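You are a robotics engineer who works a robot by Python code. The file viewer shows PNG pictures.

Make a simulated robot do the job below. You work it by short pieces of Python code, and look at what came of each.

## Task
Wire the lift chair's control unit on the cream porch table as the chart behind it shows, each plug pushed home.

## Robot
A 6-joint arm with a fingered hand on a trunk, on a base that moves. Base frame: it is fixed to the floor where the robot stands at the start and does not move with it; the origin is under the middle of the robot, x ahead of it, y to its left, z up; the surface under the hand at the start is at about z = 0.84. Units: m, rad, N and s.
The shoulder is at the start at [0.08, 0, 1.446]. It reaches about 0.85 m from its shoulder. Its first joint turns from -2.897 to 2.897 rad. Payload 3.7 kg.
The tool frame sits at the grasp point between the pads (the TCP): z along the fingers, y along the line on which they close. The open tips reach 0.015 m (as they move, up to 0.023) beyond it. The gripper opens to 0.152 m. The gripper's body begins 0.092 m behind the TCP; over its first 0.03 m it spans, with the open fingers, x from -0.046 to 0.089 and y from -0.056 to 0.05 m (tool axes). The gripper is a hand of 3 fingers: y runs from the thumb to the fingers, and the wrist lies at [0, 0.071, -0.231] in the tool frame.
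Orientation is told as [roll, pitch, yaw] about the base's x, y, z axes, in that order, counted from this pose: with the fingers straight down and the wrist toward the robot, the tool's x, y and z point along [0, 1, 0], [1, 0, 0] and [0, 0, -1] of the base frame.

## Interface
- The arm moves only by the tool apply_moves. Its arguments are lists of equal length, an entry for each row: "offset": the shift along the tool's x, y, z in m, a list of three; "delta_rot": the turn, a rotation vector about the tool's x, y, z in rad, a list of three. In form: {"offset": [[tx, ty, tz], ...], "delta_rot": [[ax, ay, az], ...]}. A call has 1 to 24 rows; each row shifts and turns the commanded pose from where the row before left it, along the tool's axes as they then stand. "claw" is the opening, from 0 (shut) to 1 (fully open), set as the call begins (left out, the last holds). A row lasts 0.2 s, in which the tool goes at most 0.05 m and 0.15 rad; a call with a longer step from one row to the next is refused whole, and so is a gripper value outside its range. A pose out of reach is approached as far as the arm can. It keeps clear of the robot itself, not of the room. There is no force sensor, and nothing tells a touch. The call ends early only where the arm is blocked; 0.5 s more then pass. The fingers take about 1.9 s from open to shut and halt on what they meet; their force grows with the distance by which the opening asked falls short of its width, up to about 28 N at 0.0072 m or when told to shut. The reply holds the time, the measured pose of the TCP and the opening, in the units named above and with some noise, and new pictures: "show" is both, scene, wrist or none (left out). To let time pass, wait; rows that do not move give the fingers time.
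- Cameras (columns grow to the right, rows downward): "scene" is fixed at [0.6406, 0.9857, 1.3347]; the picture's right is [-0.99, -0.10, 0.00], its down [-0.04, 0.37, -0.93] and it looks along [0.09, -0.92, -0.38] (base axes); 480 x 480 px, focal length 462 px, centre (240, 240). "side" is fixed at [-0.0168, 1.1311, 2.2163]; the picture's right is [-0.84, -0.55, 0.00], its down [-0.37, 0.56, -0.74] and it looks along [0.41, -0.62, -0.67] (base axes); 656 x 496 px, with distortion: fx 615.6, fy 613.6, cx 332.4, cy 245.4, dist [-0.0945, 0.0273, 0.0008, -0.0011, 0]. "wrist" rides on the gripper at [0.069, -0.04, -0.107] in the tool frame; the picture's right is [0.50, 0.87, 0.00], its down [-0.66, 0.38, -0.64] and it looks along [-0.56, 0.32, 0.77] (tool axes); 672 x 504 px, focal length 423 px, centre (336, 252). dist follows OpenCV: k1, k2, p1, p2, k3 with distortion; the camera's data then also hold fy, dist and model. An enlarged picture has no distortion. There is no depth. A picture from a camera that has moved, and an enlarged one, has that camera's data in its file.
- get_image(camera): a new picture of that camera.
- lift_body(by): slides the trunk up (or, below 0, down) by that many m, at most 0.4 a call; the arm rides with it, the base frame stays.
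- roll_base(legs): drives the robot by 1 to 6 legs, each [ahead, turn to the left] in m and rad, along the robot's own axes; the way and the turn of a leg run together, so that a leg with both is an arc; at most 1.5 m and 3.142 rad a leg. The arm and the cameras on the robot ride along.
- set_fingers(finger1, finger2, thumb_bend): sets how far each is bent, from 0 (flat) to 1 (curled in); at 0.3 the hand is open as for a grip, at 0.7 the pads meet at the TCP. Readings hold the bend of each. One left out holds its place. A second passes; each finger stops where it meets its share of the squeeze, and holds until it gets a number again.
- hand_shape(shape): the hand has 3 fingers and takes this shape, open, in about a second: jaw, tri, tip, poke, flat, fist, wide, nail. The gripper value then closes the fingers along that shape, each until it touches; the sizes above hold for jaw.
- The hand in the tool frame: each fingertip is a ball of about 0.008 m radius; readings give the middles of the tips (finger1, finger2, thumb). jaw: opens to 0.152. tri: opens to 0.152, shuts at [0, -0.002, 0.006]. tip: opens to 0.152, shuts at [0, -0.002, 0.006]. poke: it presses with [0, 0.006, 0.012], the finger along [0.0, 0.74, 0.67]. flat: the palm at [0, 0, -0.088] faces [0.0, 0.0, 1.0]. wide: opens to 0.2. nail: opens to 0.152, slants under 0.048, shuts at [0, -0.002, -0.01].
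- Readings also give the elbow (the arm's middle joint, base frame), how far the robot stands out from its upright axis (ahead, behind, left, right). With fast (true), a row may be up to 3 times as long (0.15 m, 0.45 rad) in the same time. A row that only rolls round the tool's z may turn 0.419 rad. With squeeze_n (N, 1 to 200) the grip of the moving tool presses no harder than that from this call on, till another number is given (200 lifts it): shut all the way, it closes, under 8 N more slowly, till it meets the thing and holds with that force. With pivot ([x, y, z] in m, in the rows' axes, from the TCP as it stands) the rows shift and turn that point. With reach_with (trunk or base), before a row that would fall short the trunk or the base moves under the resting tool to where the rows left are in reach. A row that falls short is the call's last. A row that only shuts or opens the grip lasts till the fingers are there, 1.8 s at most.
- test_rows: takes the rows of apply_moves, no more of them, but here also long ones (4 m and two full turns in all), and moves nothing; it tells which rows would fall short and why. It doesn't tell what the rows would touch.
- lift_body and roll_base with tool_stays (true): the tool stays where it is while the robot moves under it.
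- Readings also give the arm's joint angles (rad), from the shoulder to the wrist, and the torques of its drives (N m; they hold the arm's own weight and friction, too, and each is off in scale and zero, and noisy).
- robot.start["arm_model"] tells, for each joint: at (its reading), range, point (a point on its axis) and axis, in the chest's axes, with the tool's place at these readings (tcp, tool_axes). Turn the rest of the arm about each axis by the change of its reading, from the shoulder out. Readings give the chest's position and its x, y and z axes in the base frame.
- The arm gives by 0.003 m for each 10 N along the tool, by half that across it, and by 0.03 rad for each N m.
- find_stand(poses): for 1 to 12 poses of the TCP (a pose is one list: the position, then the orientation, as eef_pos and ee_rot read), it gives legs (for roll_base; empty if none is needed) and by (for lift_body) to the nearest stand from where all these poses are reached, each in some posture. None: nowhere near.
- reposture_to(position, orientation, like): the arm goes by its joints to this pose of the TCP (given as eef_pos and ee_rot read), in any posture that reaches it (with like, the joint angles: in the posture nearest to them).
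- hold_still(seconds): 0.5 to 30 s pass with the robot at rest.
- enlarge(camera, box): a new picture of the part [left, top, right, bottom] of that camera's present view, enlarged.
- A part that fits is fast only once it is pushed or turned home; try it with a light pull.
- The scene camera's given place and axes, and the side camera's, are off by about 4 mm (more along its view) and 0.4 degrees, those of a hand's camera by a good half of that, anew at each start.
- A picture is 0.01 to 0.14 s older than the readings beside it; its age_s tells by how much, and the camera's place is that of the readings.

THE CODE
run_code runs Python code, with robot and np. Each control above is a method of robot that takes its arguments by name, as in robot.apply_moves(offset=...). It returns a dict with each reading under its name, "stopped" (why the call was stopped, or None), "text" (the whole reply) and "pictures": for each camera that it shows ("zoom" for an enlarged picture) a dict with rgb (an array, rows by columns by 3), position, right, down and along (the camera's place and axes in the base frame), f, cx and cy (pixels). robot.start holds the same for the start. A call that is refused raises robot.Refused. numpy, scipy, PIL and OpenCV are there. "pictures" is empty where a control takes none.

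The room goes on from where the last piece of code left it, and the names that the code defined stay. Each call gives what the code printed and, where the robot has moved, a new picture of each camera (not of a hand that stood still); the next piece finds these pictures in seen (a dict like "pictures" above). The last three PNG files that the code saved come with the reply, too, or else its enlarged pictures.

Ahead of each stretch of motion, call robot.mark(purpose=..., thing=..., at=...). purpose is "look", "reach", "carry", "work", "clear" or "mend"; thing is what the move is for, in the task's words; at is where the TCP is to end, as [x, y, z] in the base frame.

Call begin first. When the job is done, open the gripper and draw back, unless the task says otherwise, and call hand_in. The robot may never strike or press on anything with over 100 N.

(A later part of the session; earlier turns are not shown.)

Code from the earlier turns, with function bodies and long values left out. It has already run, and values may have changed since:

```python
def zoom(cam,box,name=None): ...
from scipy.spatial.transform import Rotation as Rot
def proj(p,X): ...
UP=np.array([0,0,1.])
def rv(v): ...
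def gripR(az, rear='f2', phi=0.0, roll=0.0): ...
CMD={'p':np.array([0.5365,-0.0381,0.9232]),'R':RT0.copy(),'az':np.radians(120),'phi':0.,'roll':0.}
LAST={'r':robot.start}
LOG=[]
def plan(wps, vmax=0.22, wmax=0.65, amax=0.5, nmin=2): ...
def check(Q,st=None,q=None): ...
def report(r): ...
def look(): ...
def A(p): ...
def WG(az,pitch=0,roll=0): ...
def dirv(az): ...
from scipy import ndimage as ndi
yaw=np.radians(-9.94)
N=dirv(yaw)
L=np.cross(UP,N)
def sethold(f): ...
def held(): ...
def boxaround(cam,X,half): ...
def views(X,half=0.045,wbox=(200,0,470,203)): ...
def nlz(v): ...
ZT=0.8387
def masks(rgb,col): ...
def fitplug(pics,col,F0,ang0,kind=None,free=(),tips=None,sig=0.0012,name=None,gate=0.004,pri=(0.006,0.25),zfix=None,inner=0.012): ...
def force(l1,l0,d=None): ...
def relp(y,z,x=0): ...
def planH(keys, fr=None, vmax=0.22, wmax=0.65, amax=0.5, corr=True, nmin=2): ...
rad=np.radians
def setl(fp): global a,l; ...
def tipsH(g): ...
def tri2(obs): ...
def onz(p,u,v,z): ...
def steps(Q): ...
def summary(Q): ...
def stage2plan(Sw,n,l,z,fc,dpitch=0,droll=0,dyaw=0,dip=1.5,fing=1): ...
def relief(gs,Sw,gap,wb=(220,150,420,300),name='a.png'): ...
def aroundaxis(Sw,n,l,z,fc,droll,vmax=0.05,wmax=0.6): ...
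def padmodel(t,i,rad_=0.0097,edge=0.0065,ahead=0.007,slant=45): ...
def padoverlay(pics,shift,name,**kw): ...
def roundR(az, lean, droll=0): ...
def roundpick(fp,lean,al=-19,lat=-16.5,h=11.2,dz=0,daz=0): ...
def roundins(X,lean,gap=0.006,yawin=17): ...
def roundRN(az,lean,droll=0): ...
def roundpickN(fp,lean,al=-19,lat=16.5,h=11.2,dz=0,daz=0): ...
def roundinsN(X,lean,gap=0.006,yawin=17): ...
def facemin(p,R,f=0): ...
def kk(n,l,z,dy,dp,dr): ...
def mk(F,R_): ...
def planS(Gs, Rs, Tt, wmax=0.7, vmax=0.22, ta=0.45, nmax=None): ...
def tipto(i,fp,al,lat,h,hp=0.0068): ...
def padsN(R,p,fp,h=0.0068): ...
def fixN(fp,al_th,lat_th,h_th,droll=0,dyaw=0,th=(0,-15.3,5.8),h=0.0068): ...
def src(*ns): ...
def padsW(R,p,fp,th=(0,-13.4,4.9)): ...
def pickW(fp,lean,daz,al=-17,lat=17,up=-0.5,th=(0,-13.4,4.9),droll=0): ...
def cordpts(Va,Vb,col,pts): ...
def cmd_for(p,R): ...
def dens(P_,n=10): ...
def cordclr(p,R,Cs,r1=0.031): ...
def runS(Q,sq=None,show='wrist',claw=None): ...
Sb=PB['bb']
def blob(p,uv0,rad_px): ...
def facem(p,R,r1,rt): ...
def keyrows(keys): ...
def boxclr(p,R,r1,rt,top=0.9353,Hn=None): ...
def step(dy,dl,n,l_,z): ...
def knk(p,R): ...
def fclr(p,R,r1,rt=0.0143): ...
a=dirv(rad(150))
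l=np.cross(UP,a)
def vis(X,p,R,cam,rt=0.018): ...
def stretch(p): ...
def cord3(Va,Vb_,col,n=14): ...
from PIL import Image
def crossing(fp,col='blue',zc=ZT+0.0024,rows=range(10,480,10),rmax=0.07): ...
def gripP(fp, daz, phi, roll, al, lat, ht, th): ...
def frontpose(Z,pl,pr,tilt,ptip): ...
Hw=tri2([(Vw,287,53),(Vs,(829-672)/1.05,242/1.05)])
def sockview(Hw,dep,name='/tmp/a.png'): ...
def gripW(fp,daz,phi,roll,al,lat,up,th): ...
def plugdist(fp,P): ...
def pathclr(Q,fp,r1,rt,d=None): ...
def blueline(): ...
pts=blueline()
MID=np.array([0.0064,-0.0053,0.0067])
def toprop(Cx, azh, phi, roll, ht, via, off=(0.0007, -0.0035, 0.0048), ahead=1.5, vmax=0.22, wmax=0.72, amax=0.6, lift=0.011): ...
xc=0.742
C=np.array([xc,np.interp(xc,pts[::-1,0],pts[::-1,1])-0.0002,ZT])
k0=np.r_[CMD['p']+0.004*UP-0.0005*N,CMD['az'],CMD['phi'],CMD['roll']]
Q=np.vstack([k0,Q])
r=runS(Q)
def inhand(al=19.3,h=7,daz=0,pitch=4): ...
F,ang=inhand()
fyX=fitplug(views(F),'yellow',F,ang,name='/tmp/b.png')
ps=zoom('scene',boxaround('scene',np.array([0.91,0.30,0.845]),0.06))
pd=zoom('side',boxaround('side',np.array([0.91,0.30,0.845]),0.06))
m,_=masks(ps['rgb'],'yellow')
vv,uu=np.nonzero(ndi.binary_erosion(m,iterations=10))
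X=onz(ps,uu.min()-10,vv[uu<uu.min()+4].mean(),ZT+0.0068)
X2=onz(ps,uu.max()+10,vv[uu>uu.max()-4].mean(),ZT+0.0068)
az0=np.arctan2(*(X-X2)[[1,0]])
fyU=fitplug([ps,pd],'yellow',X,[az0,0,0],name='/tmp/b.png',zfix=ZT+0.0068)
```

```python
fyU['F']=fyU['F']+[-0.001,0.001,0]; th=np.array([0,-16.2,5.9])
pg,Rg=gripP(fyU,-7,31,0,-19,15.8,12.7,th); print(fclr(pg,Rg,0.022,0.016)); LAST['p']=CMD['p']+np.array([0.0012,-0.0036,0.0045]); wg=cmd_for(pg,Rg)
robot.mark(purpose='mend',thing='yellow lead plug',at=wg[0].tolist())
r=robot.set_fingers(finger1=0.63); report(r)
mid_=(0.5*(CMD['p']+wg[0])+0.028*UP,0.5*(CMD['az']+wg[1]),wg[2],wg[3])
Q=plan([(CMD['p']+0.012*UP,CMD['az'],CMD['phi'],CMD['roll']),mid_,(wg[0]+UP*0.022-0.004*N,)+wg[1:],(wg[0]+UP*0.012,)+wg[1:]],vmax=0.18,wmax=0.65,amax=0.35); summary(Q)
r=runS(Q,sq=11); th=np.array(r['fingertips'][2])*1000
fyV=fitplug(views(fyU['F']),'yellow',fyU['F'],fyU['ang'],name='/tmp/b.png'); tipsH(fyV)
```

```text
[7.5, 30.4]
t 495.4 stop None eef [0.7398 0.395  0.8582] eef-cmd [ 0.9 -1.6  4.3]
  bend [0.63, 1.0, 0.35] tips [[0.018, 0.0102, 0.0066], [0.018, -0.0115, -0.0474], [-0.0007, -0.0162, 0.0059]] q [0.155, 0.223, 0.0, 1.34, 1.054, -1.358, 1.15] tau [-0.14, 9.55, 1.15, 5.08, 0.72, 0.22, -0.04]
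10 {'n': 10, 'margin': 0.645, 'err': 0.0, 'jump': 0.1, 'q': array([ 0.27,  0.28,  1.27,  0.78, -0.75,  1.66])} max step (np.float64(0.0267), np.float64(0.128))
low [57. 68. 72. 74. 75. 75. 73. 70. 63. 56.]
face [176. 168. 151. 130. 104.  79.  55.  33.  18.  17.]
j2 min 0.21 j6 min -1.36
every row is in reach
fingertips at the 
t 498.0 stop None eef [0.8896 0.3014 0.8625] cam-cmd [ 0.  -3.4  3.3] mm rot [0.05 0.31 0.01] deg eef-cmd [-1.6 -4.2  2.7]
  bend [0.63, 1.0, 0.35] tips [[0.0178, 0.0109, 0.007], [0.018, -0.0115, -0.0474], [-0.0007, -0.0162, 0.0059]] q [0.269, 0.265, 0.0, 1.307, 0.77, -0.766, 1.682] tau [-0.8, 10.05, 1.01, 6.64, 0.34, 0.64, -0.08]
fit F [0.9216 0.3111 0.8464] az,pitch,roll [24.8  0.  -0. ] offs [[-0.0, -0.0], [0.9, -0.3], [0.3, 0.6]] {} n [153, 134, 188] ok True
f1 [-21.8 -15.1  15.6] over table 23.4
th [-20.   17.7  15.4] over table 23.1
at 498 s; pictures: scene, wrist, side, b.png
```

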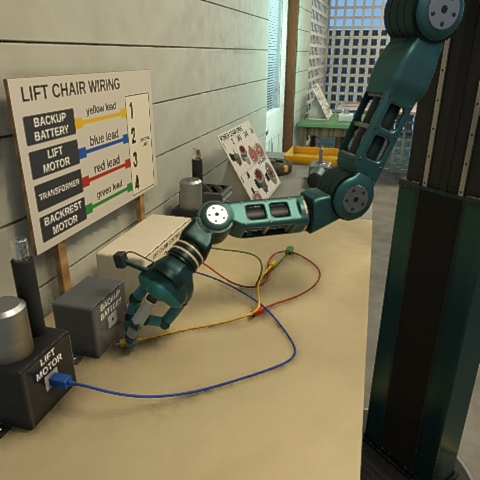

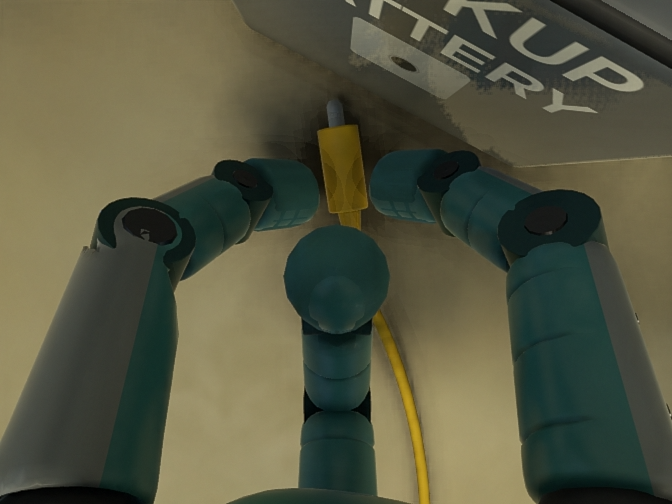

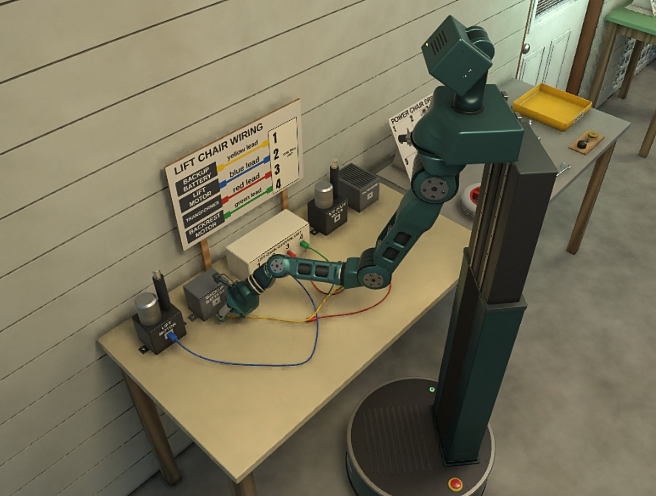

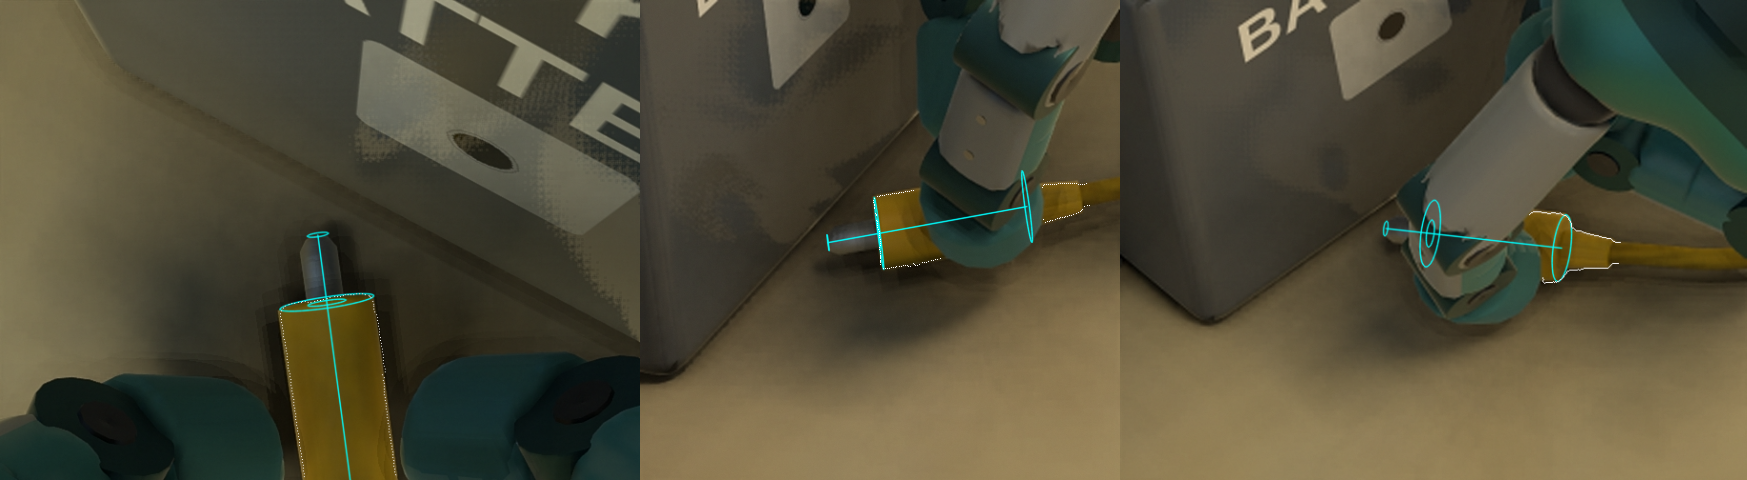

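```python
setl(fyV); tht=np.array(LAST['r']['fingertips'][2]); Xt=LAST['p']+LAST['R']@tht
Rn=rv(a*rad(-1.8))@LAST['R']; Xn=Xt+(1.0*a-1.6*l-10.6*UP)/1000; pn=Xn-Rn@tht; w=cmd_for(pn,Rn)
r=runS(plan([w],vmax=0.04,wmax=0.2,amax=0.1))
fyV2=fitplug(views(fyV['F']),'yellow',fyV['F'],fyV['ang'],name='/tmp/a.png'); tipsH(fyV2); padsW(LAST['R'],LAST['p'],fyV2,th=th)
```

```text
t 499.0 stop None eef [0.8925 0.3012 0.8522] cam-cmd [ 0.7 -3.4  4.6] mm rot [0.24 0.44 0.  ] deg eef-cmd [-0.3 -3.4  2.6]
  bend [0.63, 1.0, 0.35] tips [[0.0178, 0.0109, 0.007], [0.018, -0.0115, -0.0474], [-0.0007, -0.0162, 0.0059]] q [0.26, 0.274, 0.0, 1.26, 0.763, -0.731, 1.655] tau [0.88, 9.62, 0.85, 4.99, 0.22, 0.45, 0.04]
fit F [0.9217 0.3103 0.8457] az,pitch,roll [24.4 -0.1 -0. ] offs [[0.0, 0.0], [1.3, -0.2], [-1.9, 0.3]] {} n [146, 254, 132] ok True
f1 [-19.7 -16.4   8. ] over table 15.0
th [-18.2  16.4   6.8] over table 13.8
th now [-18.2  16.4   6.8]
th shut [-16.4  17.1   6.6]
f1 r27 [-17.7 -21.7  10.6]
f1 r20 [-20.  -15.3   8.6]
f1 r11 [-22.8  -7.1   6.1]
at 499 s; pictures: scene, wrist, side, a.png
```

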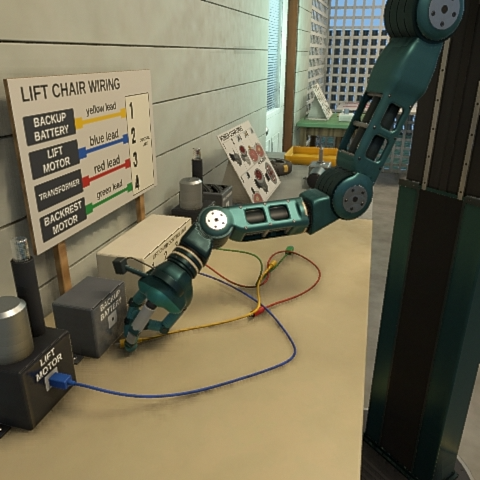

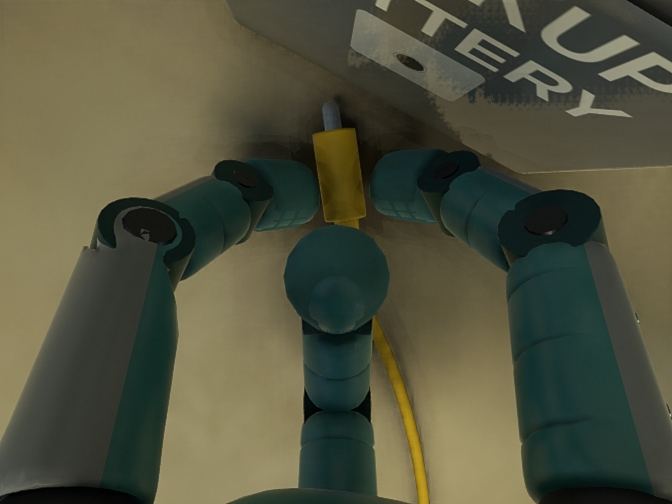

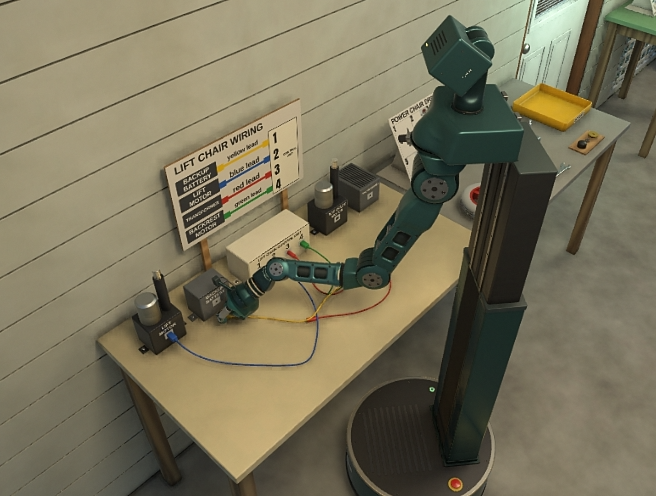

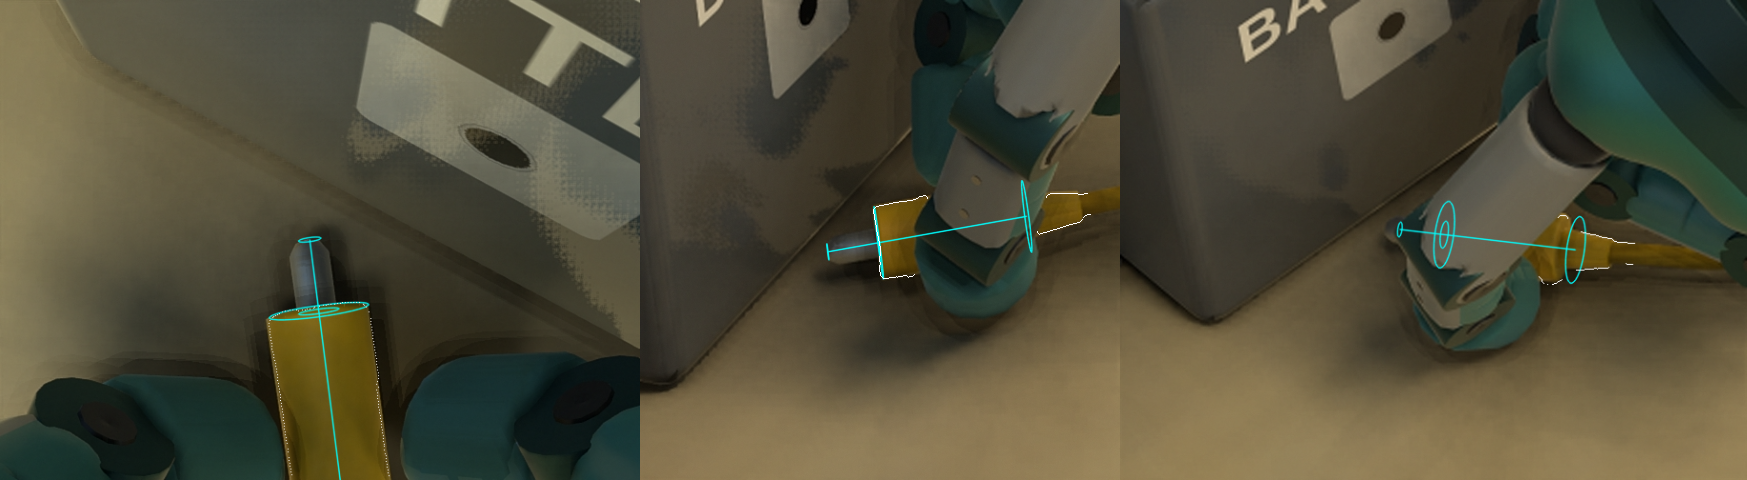

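```python
r=runS(plan([relp(0,-1.5,-0.5)],vmax=0.02,amax=0.1))
r=robot.set_fingers(finger1=0.68); report(r); look()
fyW=fitplug(views(fyV['F']),'yellow',fyV2['F']+0.002*l,fyV2['ang']-[rad(6),0,0],name='/tmp/a.png'); tipsH(fyW)
```

```text
t 499.5 stop None eef [0.8924 0.301  0.8521] cam-cmd [ 1.  -3.5  6.2] mm rot [ 0.31  0.44 -0.02] deg eef-cmd [ 0.1 -3.4  4. ]
  bend [0.63, 1.0, 0.35] tips [[0.0178, 0.0109, 0.007], [0.018, -0.0115, -0.0474], [-0.0007, -0.0162, 0.0059]] q [0.26, 0.274, 0.0, 1.258, 0.766, -0.731, 1.653] tau [-0.08, 8.5, 1.07, 5.26, 0.11, 0.34, 0.05]
t 500.8 stop None eef [0.8932 0.3005 0.8529] eef-cmd [ 0.9 -3.9  4.8]
  bend [0.67, 1.0, 0.35] tips [[0.011, 0.0073, 0.0058], [0.018, -0.0115, -0.0474], [0.0001, -0.0175, 0.0062]] q [0.26, 0.271, 0.0, 1.262, 0.766, -0.726, 1.648] tau [-1.86, 7.63, 1.31, 3.45, 0.43, -0.07, 0.39]
cam-cmd [ 0.8 -5.7  4.6] rot [ 0.31  0.02 -0.13]
fit F [0.9201 0.3071 0.8449] az,pitch,roll [11.6 -0.2 -0. ] offs [[-0.0, -0.0], [2.0, -0.2], [0.5, 0.5]] {} n [147, 258, 162] ok True
f1 [-19.1 -13.9   6.1] over table 12.4
th [-18.8  13.2   6.5] over table 12.8
at 501 s; pictures: scene, wrist, side, a.png
```

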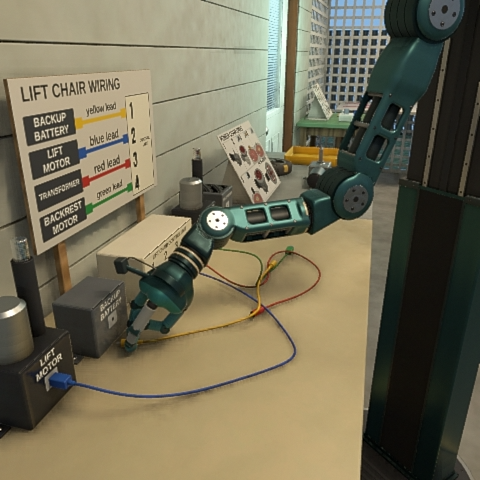

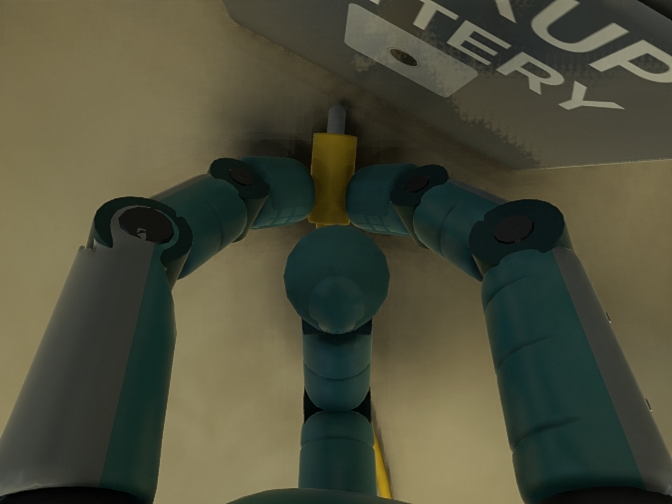

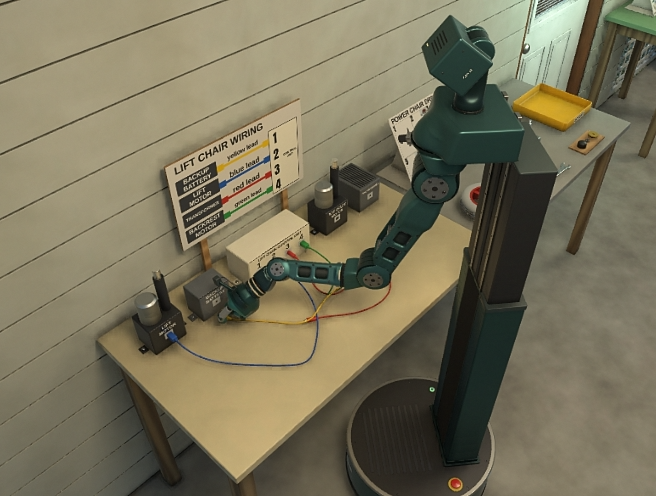

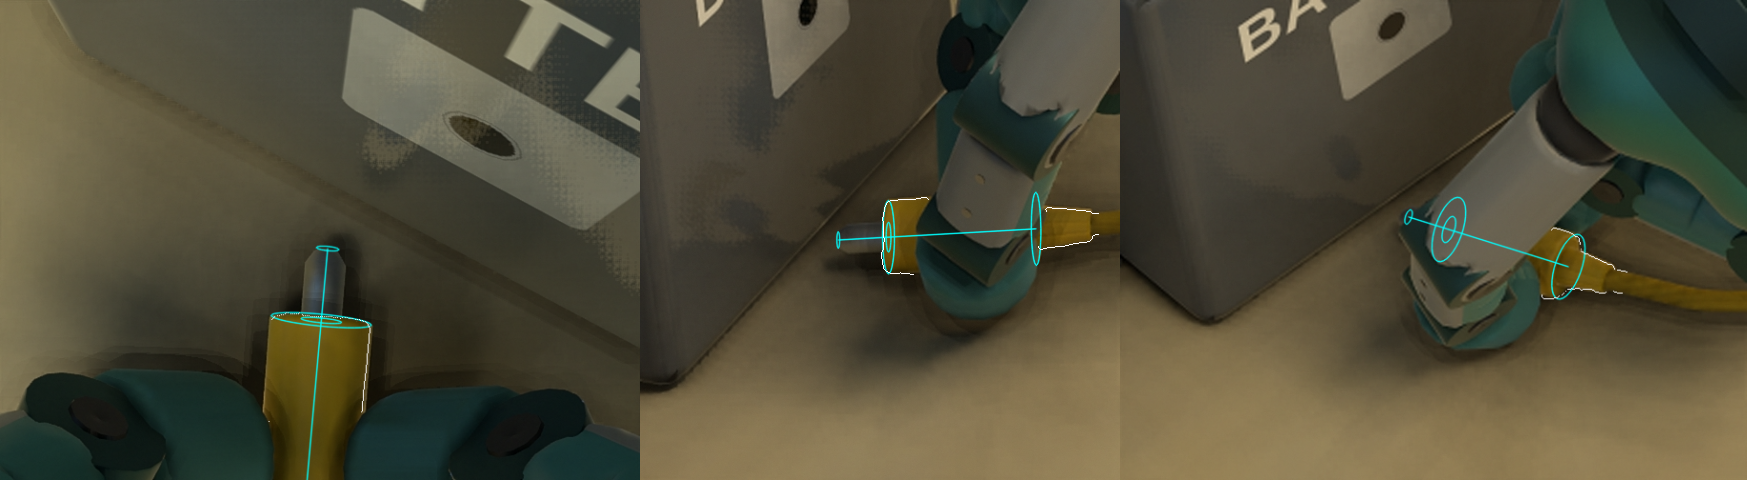

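```python
tp=np.array(LAST['r']['fingertips']); MID=(tp[0]+tp[2])/2+[0,-0.0004,0]
pts=blueline(); C=np.array([xc,np.interp(xc,pts[::-1,0],pts[::-1,1])-0.0002,ZT]); print(C)
Q=toprop(C,71,31,0.3,18.0,[-0.002*N,(0.2,[0,-0.002,0.012]),(0.6,[0,0.006,0.011])],off=(0.001,-0.0027,0.0044),ahead=1.0,wmax=0.73,vmax=0.23,amax=0.7)
kk=lambda dz:np.r_[CMD['p']+dz*UP/1000,CMD['az'],CMD['phi'],CMD['roll']]
Q=np.vstack([kk(-1.5),kk(-2.5),kk(-2.5),kk(3),Q]); print(len(Q),steps(Q),check(Q))
robot.mark(purpose='mend',thing='yellow lead plug',at=Q[-1,:3].tolist())
r=runS(Q)
F,ang=inhand(daz=-6)
fyX=fitplug(views(F),'yellow',F,ang,name='/tmp/b.png'); tipsH(fyX); crossing(fyX)
```

```text
[0.742  0.4019 0.8387]
13 (np.float64(0.0278), np.float64(0.136)) {'n': 13, 'margin': 0.575, 'err': 0.0, 'jump': 0.11, 'q': array([ 0.18,  0.28,  1.25,  1.06, -1.43,  1.06])}
t 504.1 stop None eef [0.7383 0.3921 0.8569] cam-cmd [ 1.2 -3.   4.8] mm rot [0.16 0.17 0.14] deg eef-cmd [-1.8 -3.7  3.4]
  bend [0.68, 1.0, 0.35] tips [[0.012, 0.006, 0.0062], [0.018, -0.0115, -0.0474], [0.0001, -0.0176, 0.0066]] q [0.176, 0.26, 0.0, 1.288, 1.063, -1.445, 1.086] tau [0.65, 9.48, 0.84, 5.49, 0.82, 0.06, -0.06]
fit F [0.7505 0.4205 0.8499] az,pitch,roll [64.7  3.   0. ] offs [[-0.0, 0.0], [-1.2, 0.1], [-1.8, 0.2]] {} n [154, 232, 215] ok True
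f1 [-17.9 -13.5   7.8] over table 18.0
th [-19.3  12.9   8.6] over table 18.7
crossing at -20.4, angle -31.4, x range -77.0 42.0
at 504 s; pictures: scene, wrist, side, b.png
```

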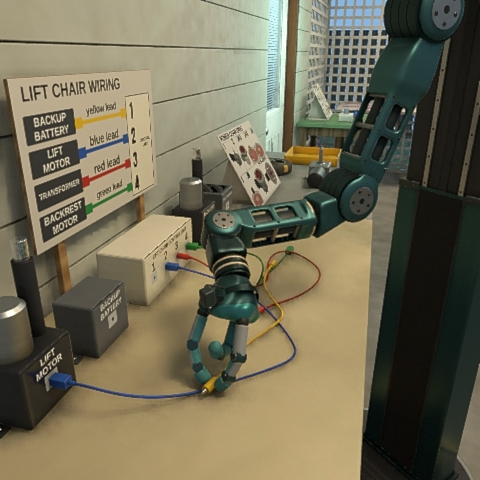

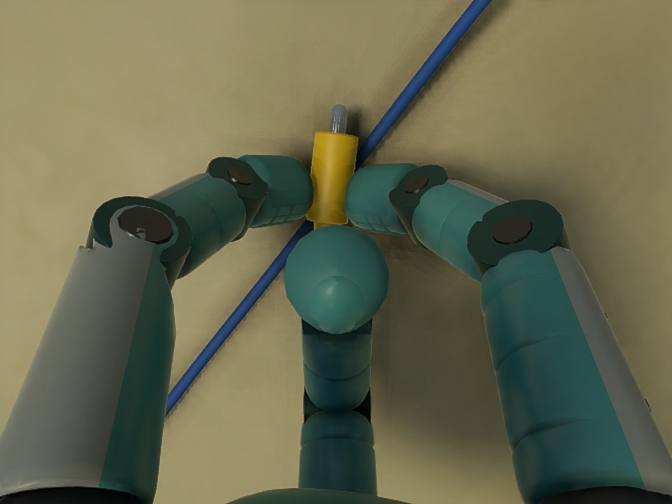

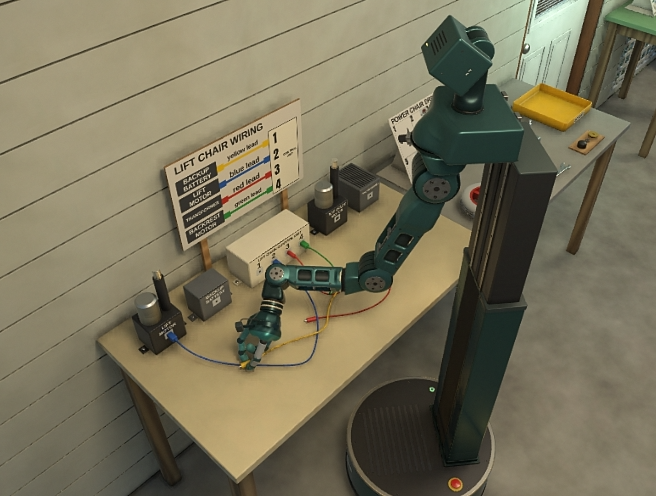

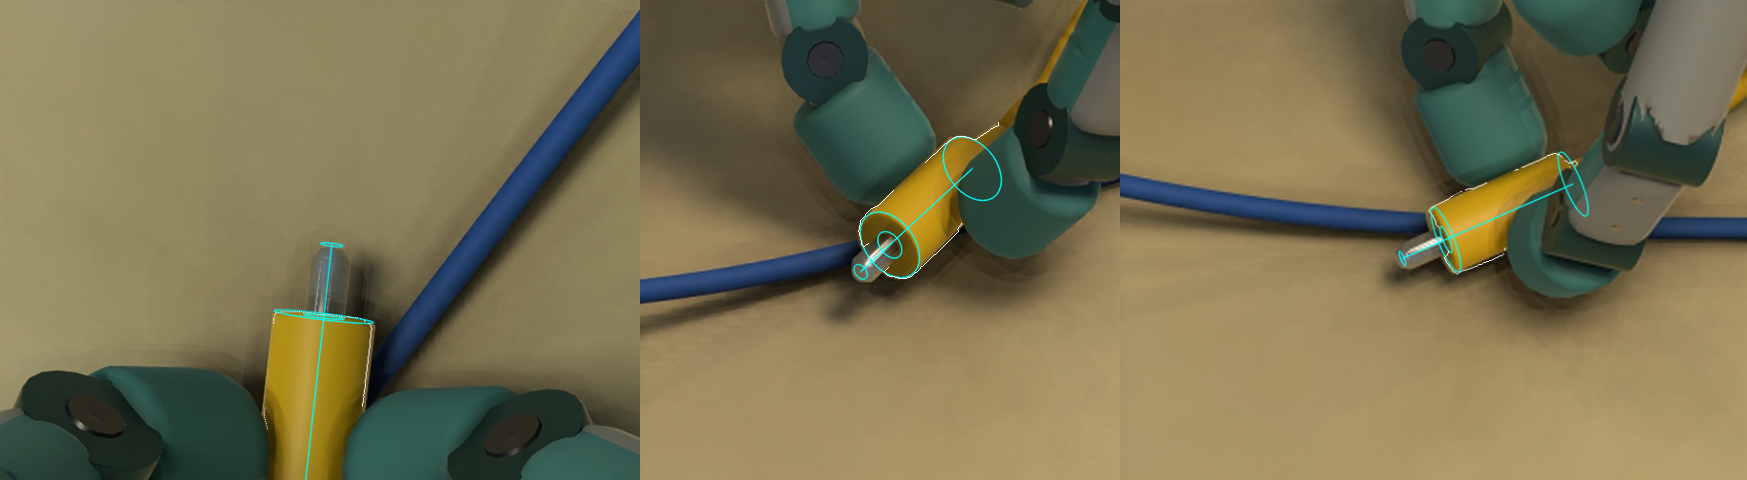

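```python
setl(fyX); w=relp(0.0,-9.0,0)
robot.mark(purpose='mend',thing='yellow lead plug',at=w[0].tolist())
Q=plan([w],vmax=0.009,amax=0.04); Q=np.vstack([Q]+[Q[-1:]]*4); print(len(Q))
r=runS(Q)
fyY=fitplug(views(fyX['F']),'yellow',fyX['F']-[0,0,0.002],fyX['ang'],name='/tmp/b.png'); tipsH(fyY); crossing(fyY)
```

```text
11
t 506.5 stop None eef [0.7397 0.3919 0.8525] cam-cmd [ 1.1 -3.4 11.9] mm rot [ 0.5  -0.37  0.21] deg eef-cmd [-0.4 -3.9  8. ]
  bend [0.68, 1.0, 0.35] tips [[0.0101, 0.0064, 0.0065], [0.018, -0.0115, -0.0474], [0.0001, -0.0176, 0.0066]] q [0.178, 0.264, 0.0, 1.26, 1.068, -1.431, 1.052] tau [-1.29, 5.19, 1.09, 1.19, -0.33, -0.17, 0.51]
fit F [0.75   0.4198 0.8521] az,pitch,roll [63.8 11.   0. ] offs [[0.0, -0.0], [0.9, -0.2], [0.2, 0.2]] {} n [170, 204, 205] ok True
f1 [-18.3 -13.6   5.3] over table 15.1
th [-18.4  12.3   7. ] over table 16.8
crossing at -17.6, angle -33.1, x range -76.0 42.0
at 507 s; pictures: scene, wrist, side, b.png
```

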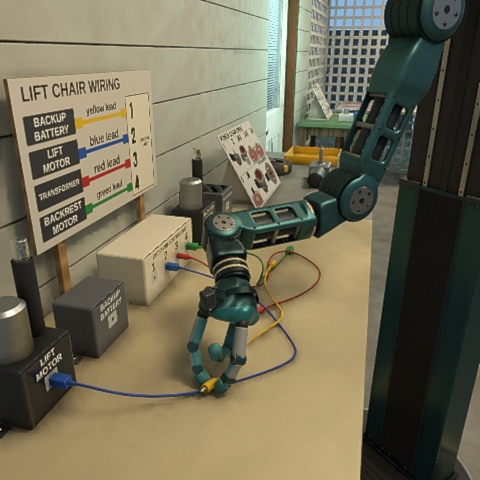

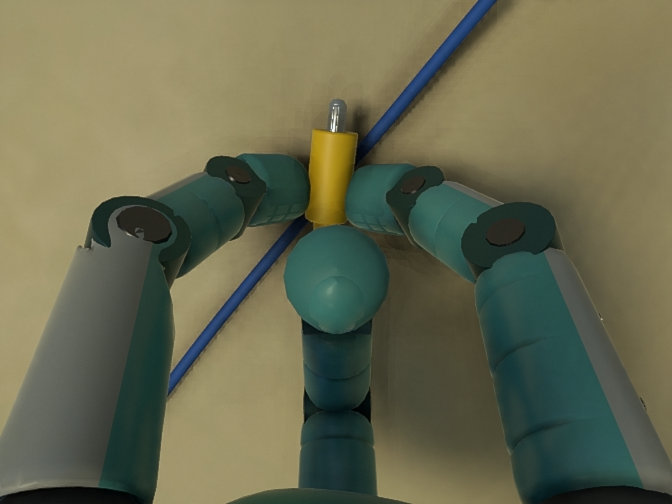

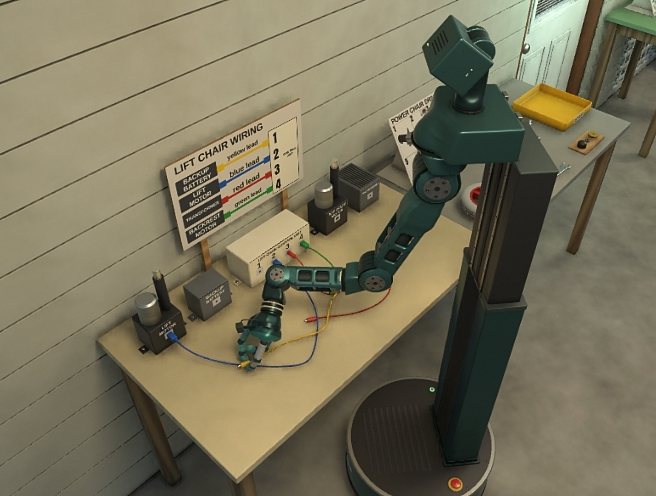

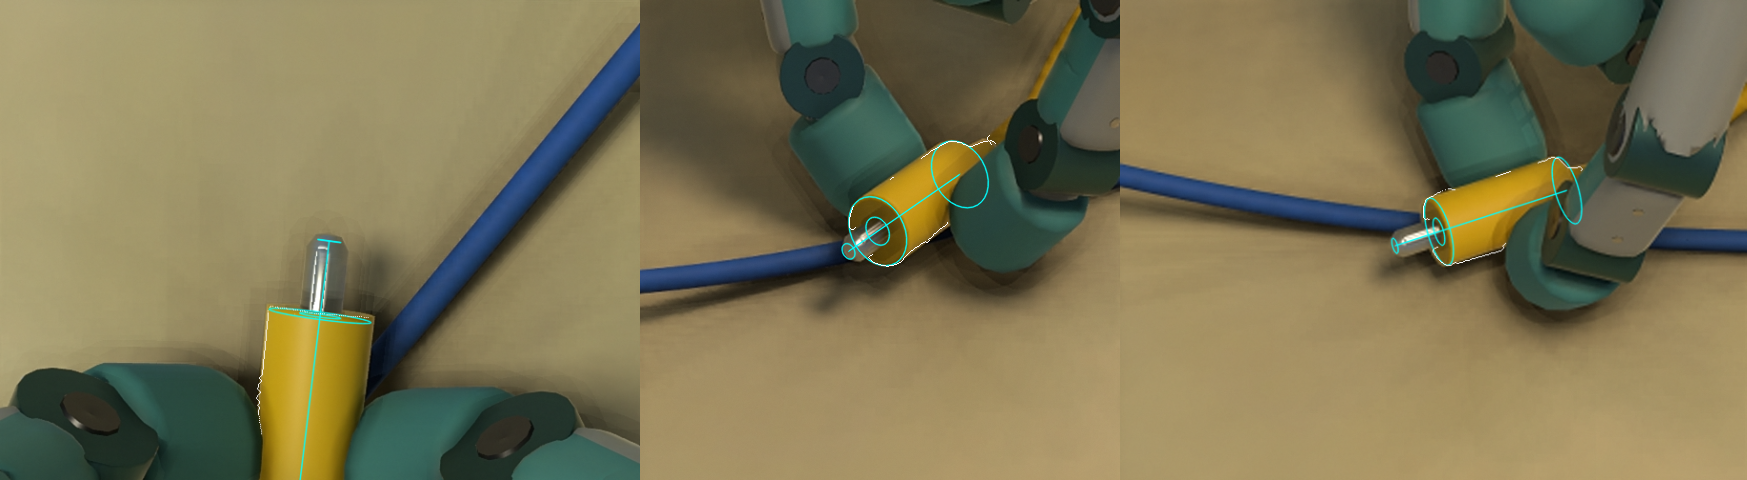

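```python
look()
V=views(fyY['F'],wbox=(270,80,430,200))
fyY2=fitplug(V,'yellow',fyY['F'],fyY['ang'],name='/tmp/b.png',sig=0.01); tipsH(fyY2); force(LOG[-1],LOG[-2])
Z1=zoom('wrist',(295,90,375,150)); Image.fromarray(stretch(Z1)).resize((1008,756),Image.BICUBIC).save('/tmp/a.png')
```

```text
cam-cmd [ 1.1 -3.4 11.9] rot [ 0.5  -0.37  0.21]
fit F [0.7499 0.4195 0.8548] az,pitch,roll [63.8 11.1  0. ] offs [[-0.0, -0.0], [1.0, -2.7], [0.2, -1.6]] {} n [147, 196, 221] ok True
f1 [-18.5 -13.6   2.5] over table 15.1
th [-18.7  12.3   4.3] over table 16.8
dtau [-1.94 -4.29 -4.3  -1.15 -0.23  0.57] per N along n [ 0.407  0.428  0.177 -0.103  0.22  -0.053] F(n,l,z) [ -1.5   4.9 -13.3] n only -1.5
at 507 s; pictures: b.png, a.png
```

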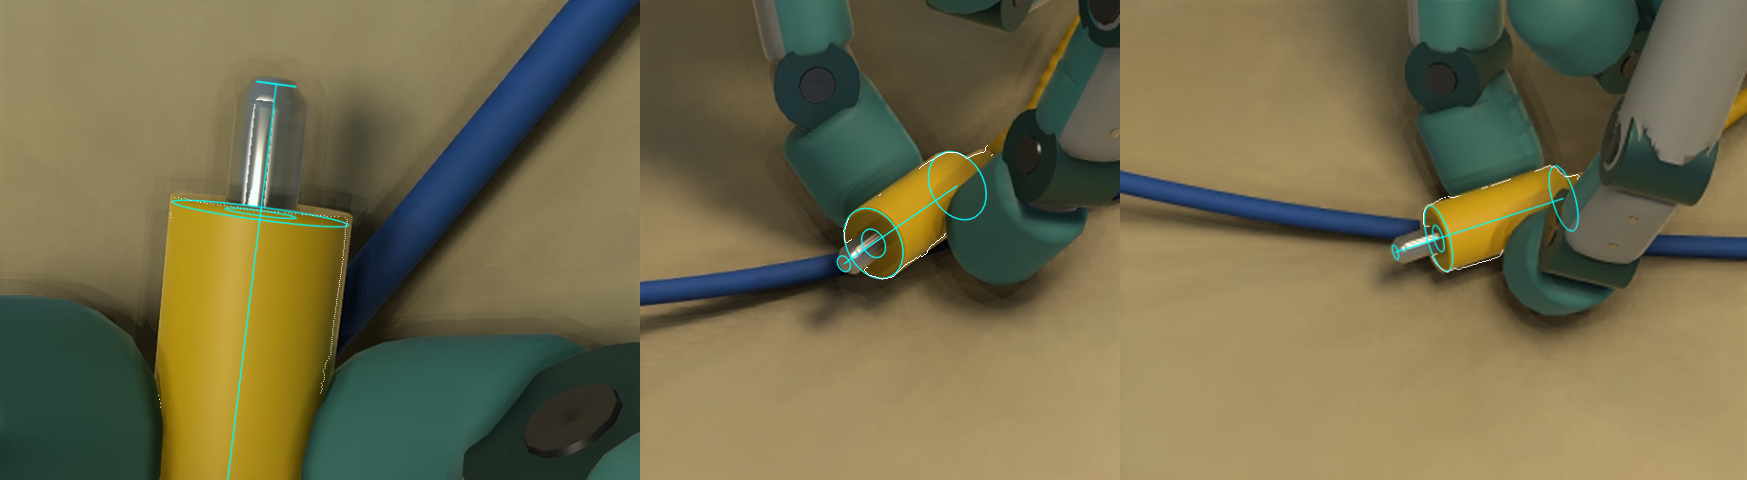

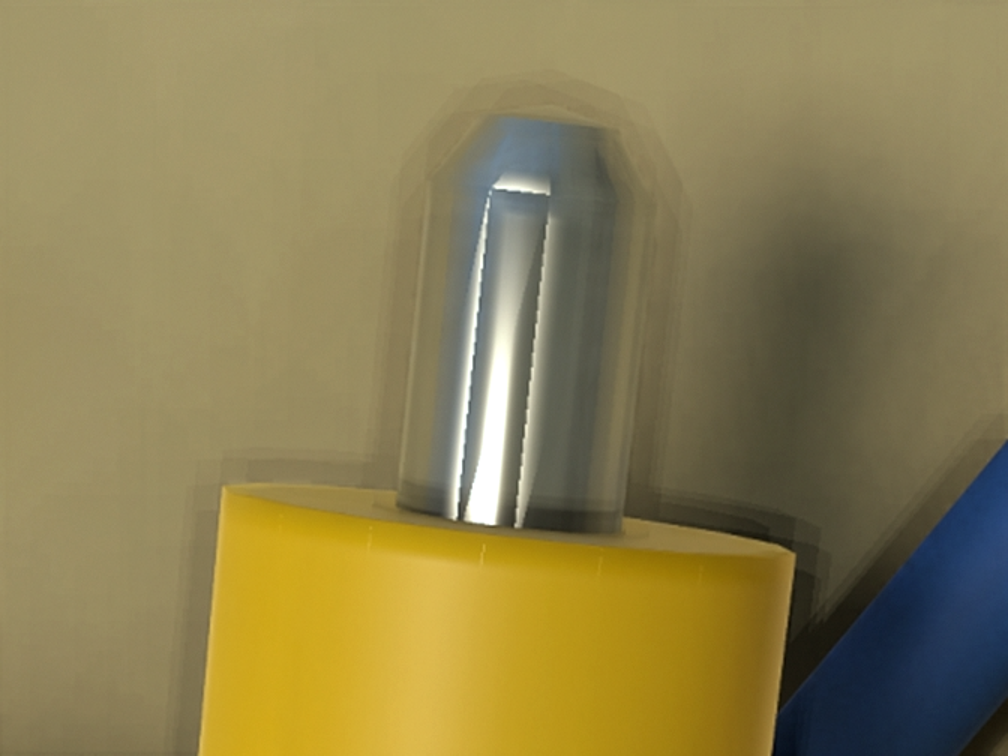

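```python
g=frontpose(Z1,(223/1.5,487/1.5),(796/1.5,553/1.5),4.0,(552/1.5,118/1.5)); tipsH(g)
```

```text
dist 130.8 [0.7501 0.4196 0.8589] [64.8 11.3  0. ]
f1 [-19.7 -13.1  -1.3] over table 15.1
th [-19.3  12.8   0.4] over table 16.8
at 507 s; pictures: none, as the robot has not moved
```

```python
g['F']=g['F']-0.0009*UP; sethold(g)
LAST['p']=CMD['p']+np.array([1.8,-3.3,2.9])/1000; LAST['R']=Rot.from_rotvec(np.radians([0.05,0.15,0.1])).as_matrix()@CMD['R']
F,ang=held(); tip0=F+WG(*ang)[:,0]*0.0094; Tg=Hw-0.0105*N-0.0005*UP
Q=planH([(tip0+0.016*UP,ang[0],ang[1],ang[2]),(np.array([0.81,0.388,0.878]),rad(42),rad(8),0),(Tg-0.03*N+0.008*L-0.001*UP,yaw+rad(11),rad(4),0),(Tg,yaw-rad(0.5),rad(3),0)],vmax=0.2,wmax=0.73,amax=0.5); summary(Q); print(np.degrees(Q[-1,3:]))
Q=np.vstack([kk(6),Q]); print(steps(Q))
robot.mark(purpose='carry',thing='yellow lead plug',at=Q[-1,:3].tolist())
r=runS(Q); REF=LOG[-1]
F,ang=held()
def sockpics(Hw,F):
    Vw=zoom('wrist',(280,40,413,140)); Z1=zoom('wrist',(295,85,375,145)); Z2=zoom('scene',boxaround('scene',Hw-0.025*N,0.033))
    Image.fromarray(np.hstack([stretch(Vw),stretch(Z1)])).save('/tmp/a.png'); Image.fromarray(stretch(Z2)).resize((960,960),Image.BICUBIC).save('/tmp/b.png'); return Vw,Z1,Z2
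Vw,Z1,Z2=sockpics(Hw,F); print('pred',nlz(F+WG(*ang)[:,0]*0.0094-Hw))
```

```text
12 {'n': 12, 'margin': 0.504, 'err': 0.0, 'jump': 0.19, 'q': array([ 0.15,  0.31,  1.39,  0.19, -0.75,  2.5 ])} max step (np.float64(0.0191), np.float64(0.139))
low [50. 63. 67. 70. 73. 76. 79. 81. 83. 85. 86. 86.]
face [170. 165. 154. 143. 122. 103.  83.  64.  44.  24.   9.   3.]
j2 min 0.18 j6 min -1.43
every row is in reach
fingertips at the 
[355.7639  23.4525   0.9989]
(np.float64(0.0191), np.float64(0.139))
t 509.6 stop None eef [0.8852 0.3056 0.8915] cam-cmd [-0.  -2.7  3.8] mm rot [0.35 0.15 0.01] deg eef-cmd [-1.  -2.7  3.4]
  bend [0.67, 1.0, 0.35] tips [[0.0105, 0.0056, 0.0079], [0.018, -0.0115, -0.0474], [0.0001, -0.0176, 0.0066]] q [0.145, 0.297, 0.0, 1.429, 0.19, -0.768, 2.503] tau [-0.89, 10.94, 1.0, 6.55, -0.09, 0.91, -0.08]
pred [-12.3625   0.3105   0.2717]
at 510 s; pictures: scene, wrist, side, a.png, b.png
```

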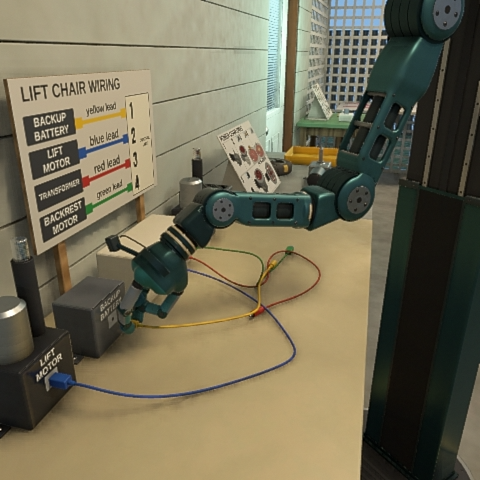

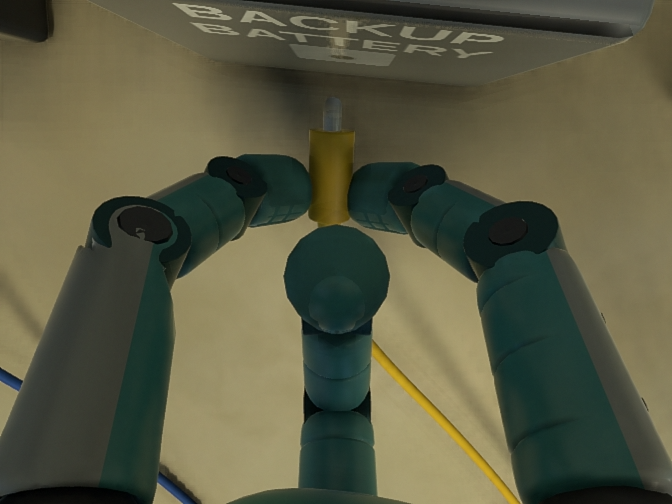

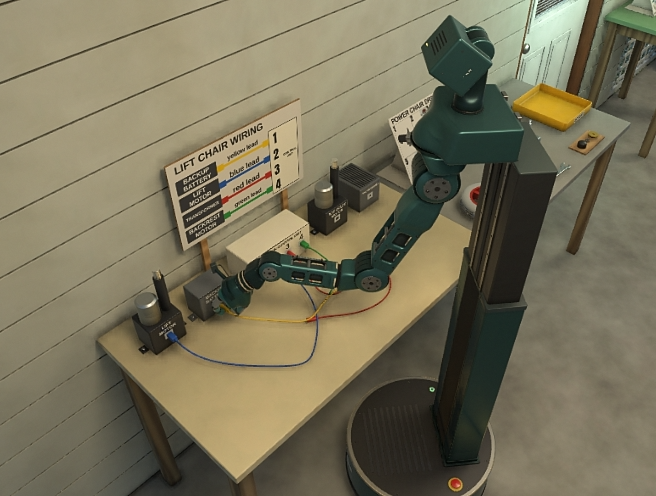

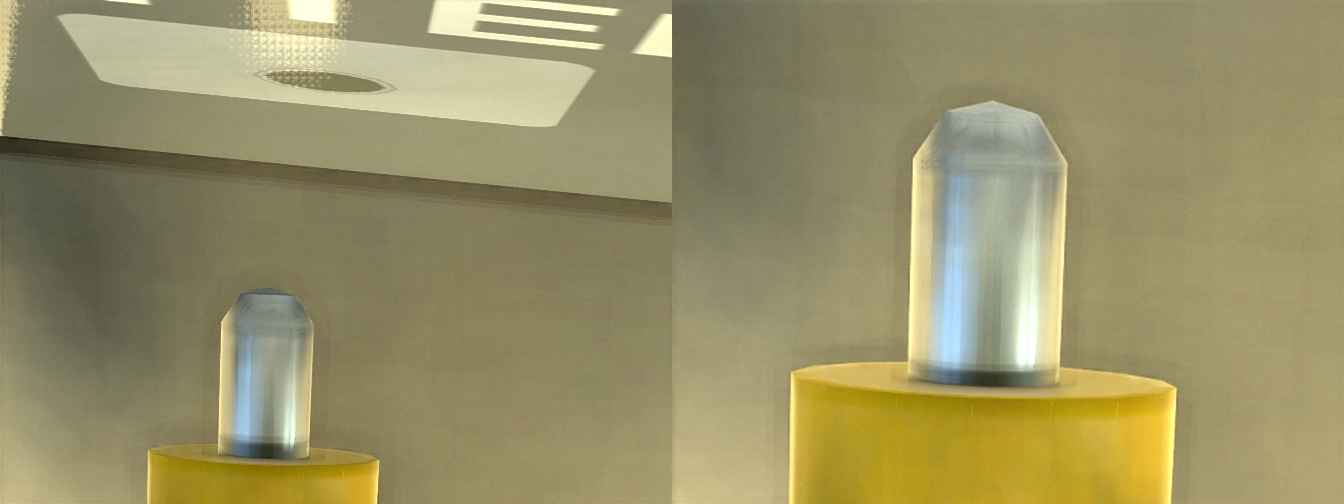

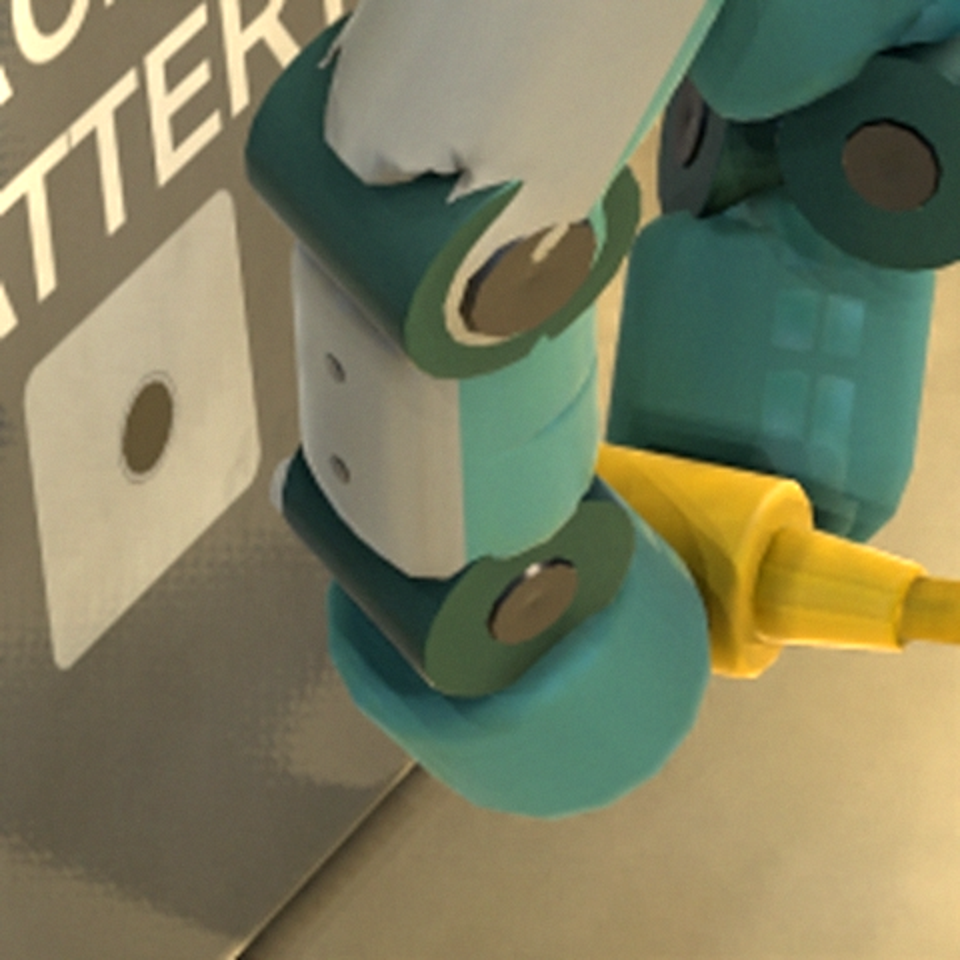

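```python
g=frontpose(Z1,(119,374),(504,387.5),5.0,(321,108)); tipsH(g)
H2=tri2([(Vw,326,81),(Z2,74,213.5)]); print('hole',nlz(H2-Hw))
R0=g['F']-0.0277*g['W'][:,0]; u,v=proj(A(Z1),R0); R1=tri2([(Z1,u,v),(Z2,386,289.5)]); print('rear fix',nlz(R1-R0))
T1=tri2([(Z1,321,108),(Z2,139.5,242)]); print('tip direct',nlz(T1-H2))
g2=dict(g); g2['F']=g['F']+(R1-R0); g2['tip']=g['tip']+(R1-R0); print('tip-hole',nlz(g2['tip']-H2))
```

```text
dist 130.6 [0.9169 0.3018 0.8896] [-6.5  4.1  0. ]
f1 [-21.9  -9.3  -1.1] over table 48.2
th [-20.8  16.    1.7] over table 51.0
hole [-0.1867 -0.281  -0.13  ]
rear fix [-0.3226  0.4098 -3.4773]
tip direct [-9.4083 -0.1783 -3.1049]
tip-hole [-9.7678  0.0079 -2.6568]
at 510 s; pictures: none, as the robot has not moved
```

```python
g2['F']=g2['F']+np.array([0.15,-0.1,-0.15])@np.array([N,L,UP])/1000; sethold(g2)
Q=planH([(H2-0.0045*N,yaw+rad(1.2),rad(2.2),0),(H2-0.002*N,yaw+rad(1),rad(2),0),(H2+0.008*N,yaw+rad(1),rad(2),0)],vmax=0.014,wmax=0.2,amax=0.08); print(len(Q),nlz(Q[-1,:3]-CMD['p']))
robot.mark(purpose='work',thing='yellow lead plug',at=Q[-1,:3].tolist())
r=runS(Q); force(LOG[-1],REF)
Z1,Z2=sockview(H2,5.0)
```

```text
8 [17.7713  1.8409  4.2993]
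t 511.7 stop None eef [0.9025 0.3038 0.8951] cam-cmd [-0.5 -3.7  1. ] mm rot [-0.2   0.22  0.17] deg eef-cmd [-1.5 -3.2  2.7]
  bend [0.68, 1.0, 0.35] tips [[0.0105, 0.0056, 0.0079], [0.018, -0.0115, -0.0474], [0.0001, -0.0176, 0.0066]] q [0.164, 0.368, 0.0, 1.349, 0.173, -0.789, 2.545] tau [0.4, 13.34, 1.21, 6.6, -0.25, 1.26, -0.22]
dtau [ 1.29  2.4   0.05 -0.16  0.35 -0.14] per N along n [ 0.339  0.393  0.155 -0.138  0.165 -0.079] F(n,l,z) [2.1 0.4 0. ] n only 2.1
at 512 s; pictures: scene, wrist, side, a.png
```

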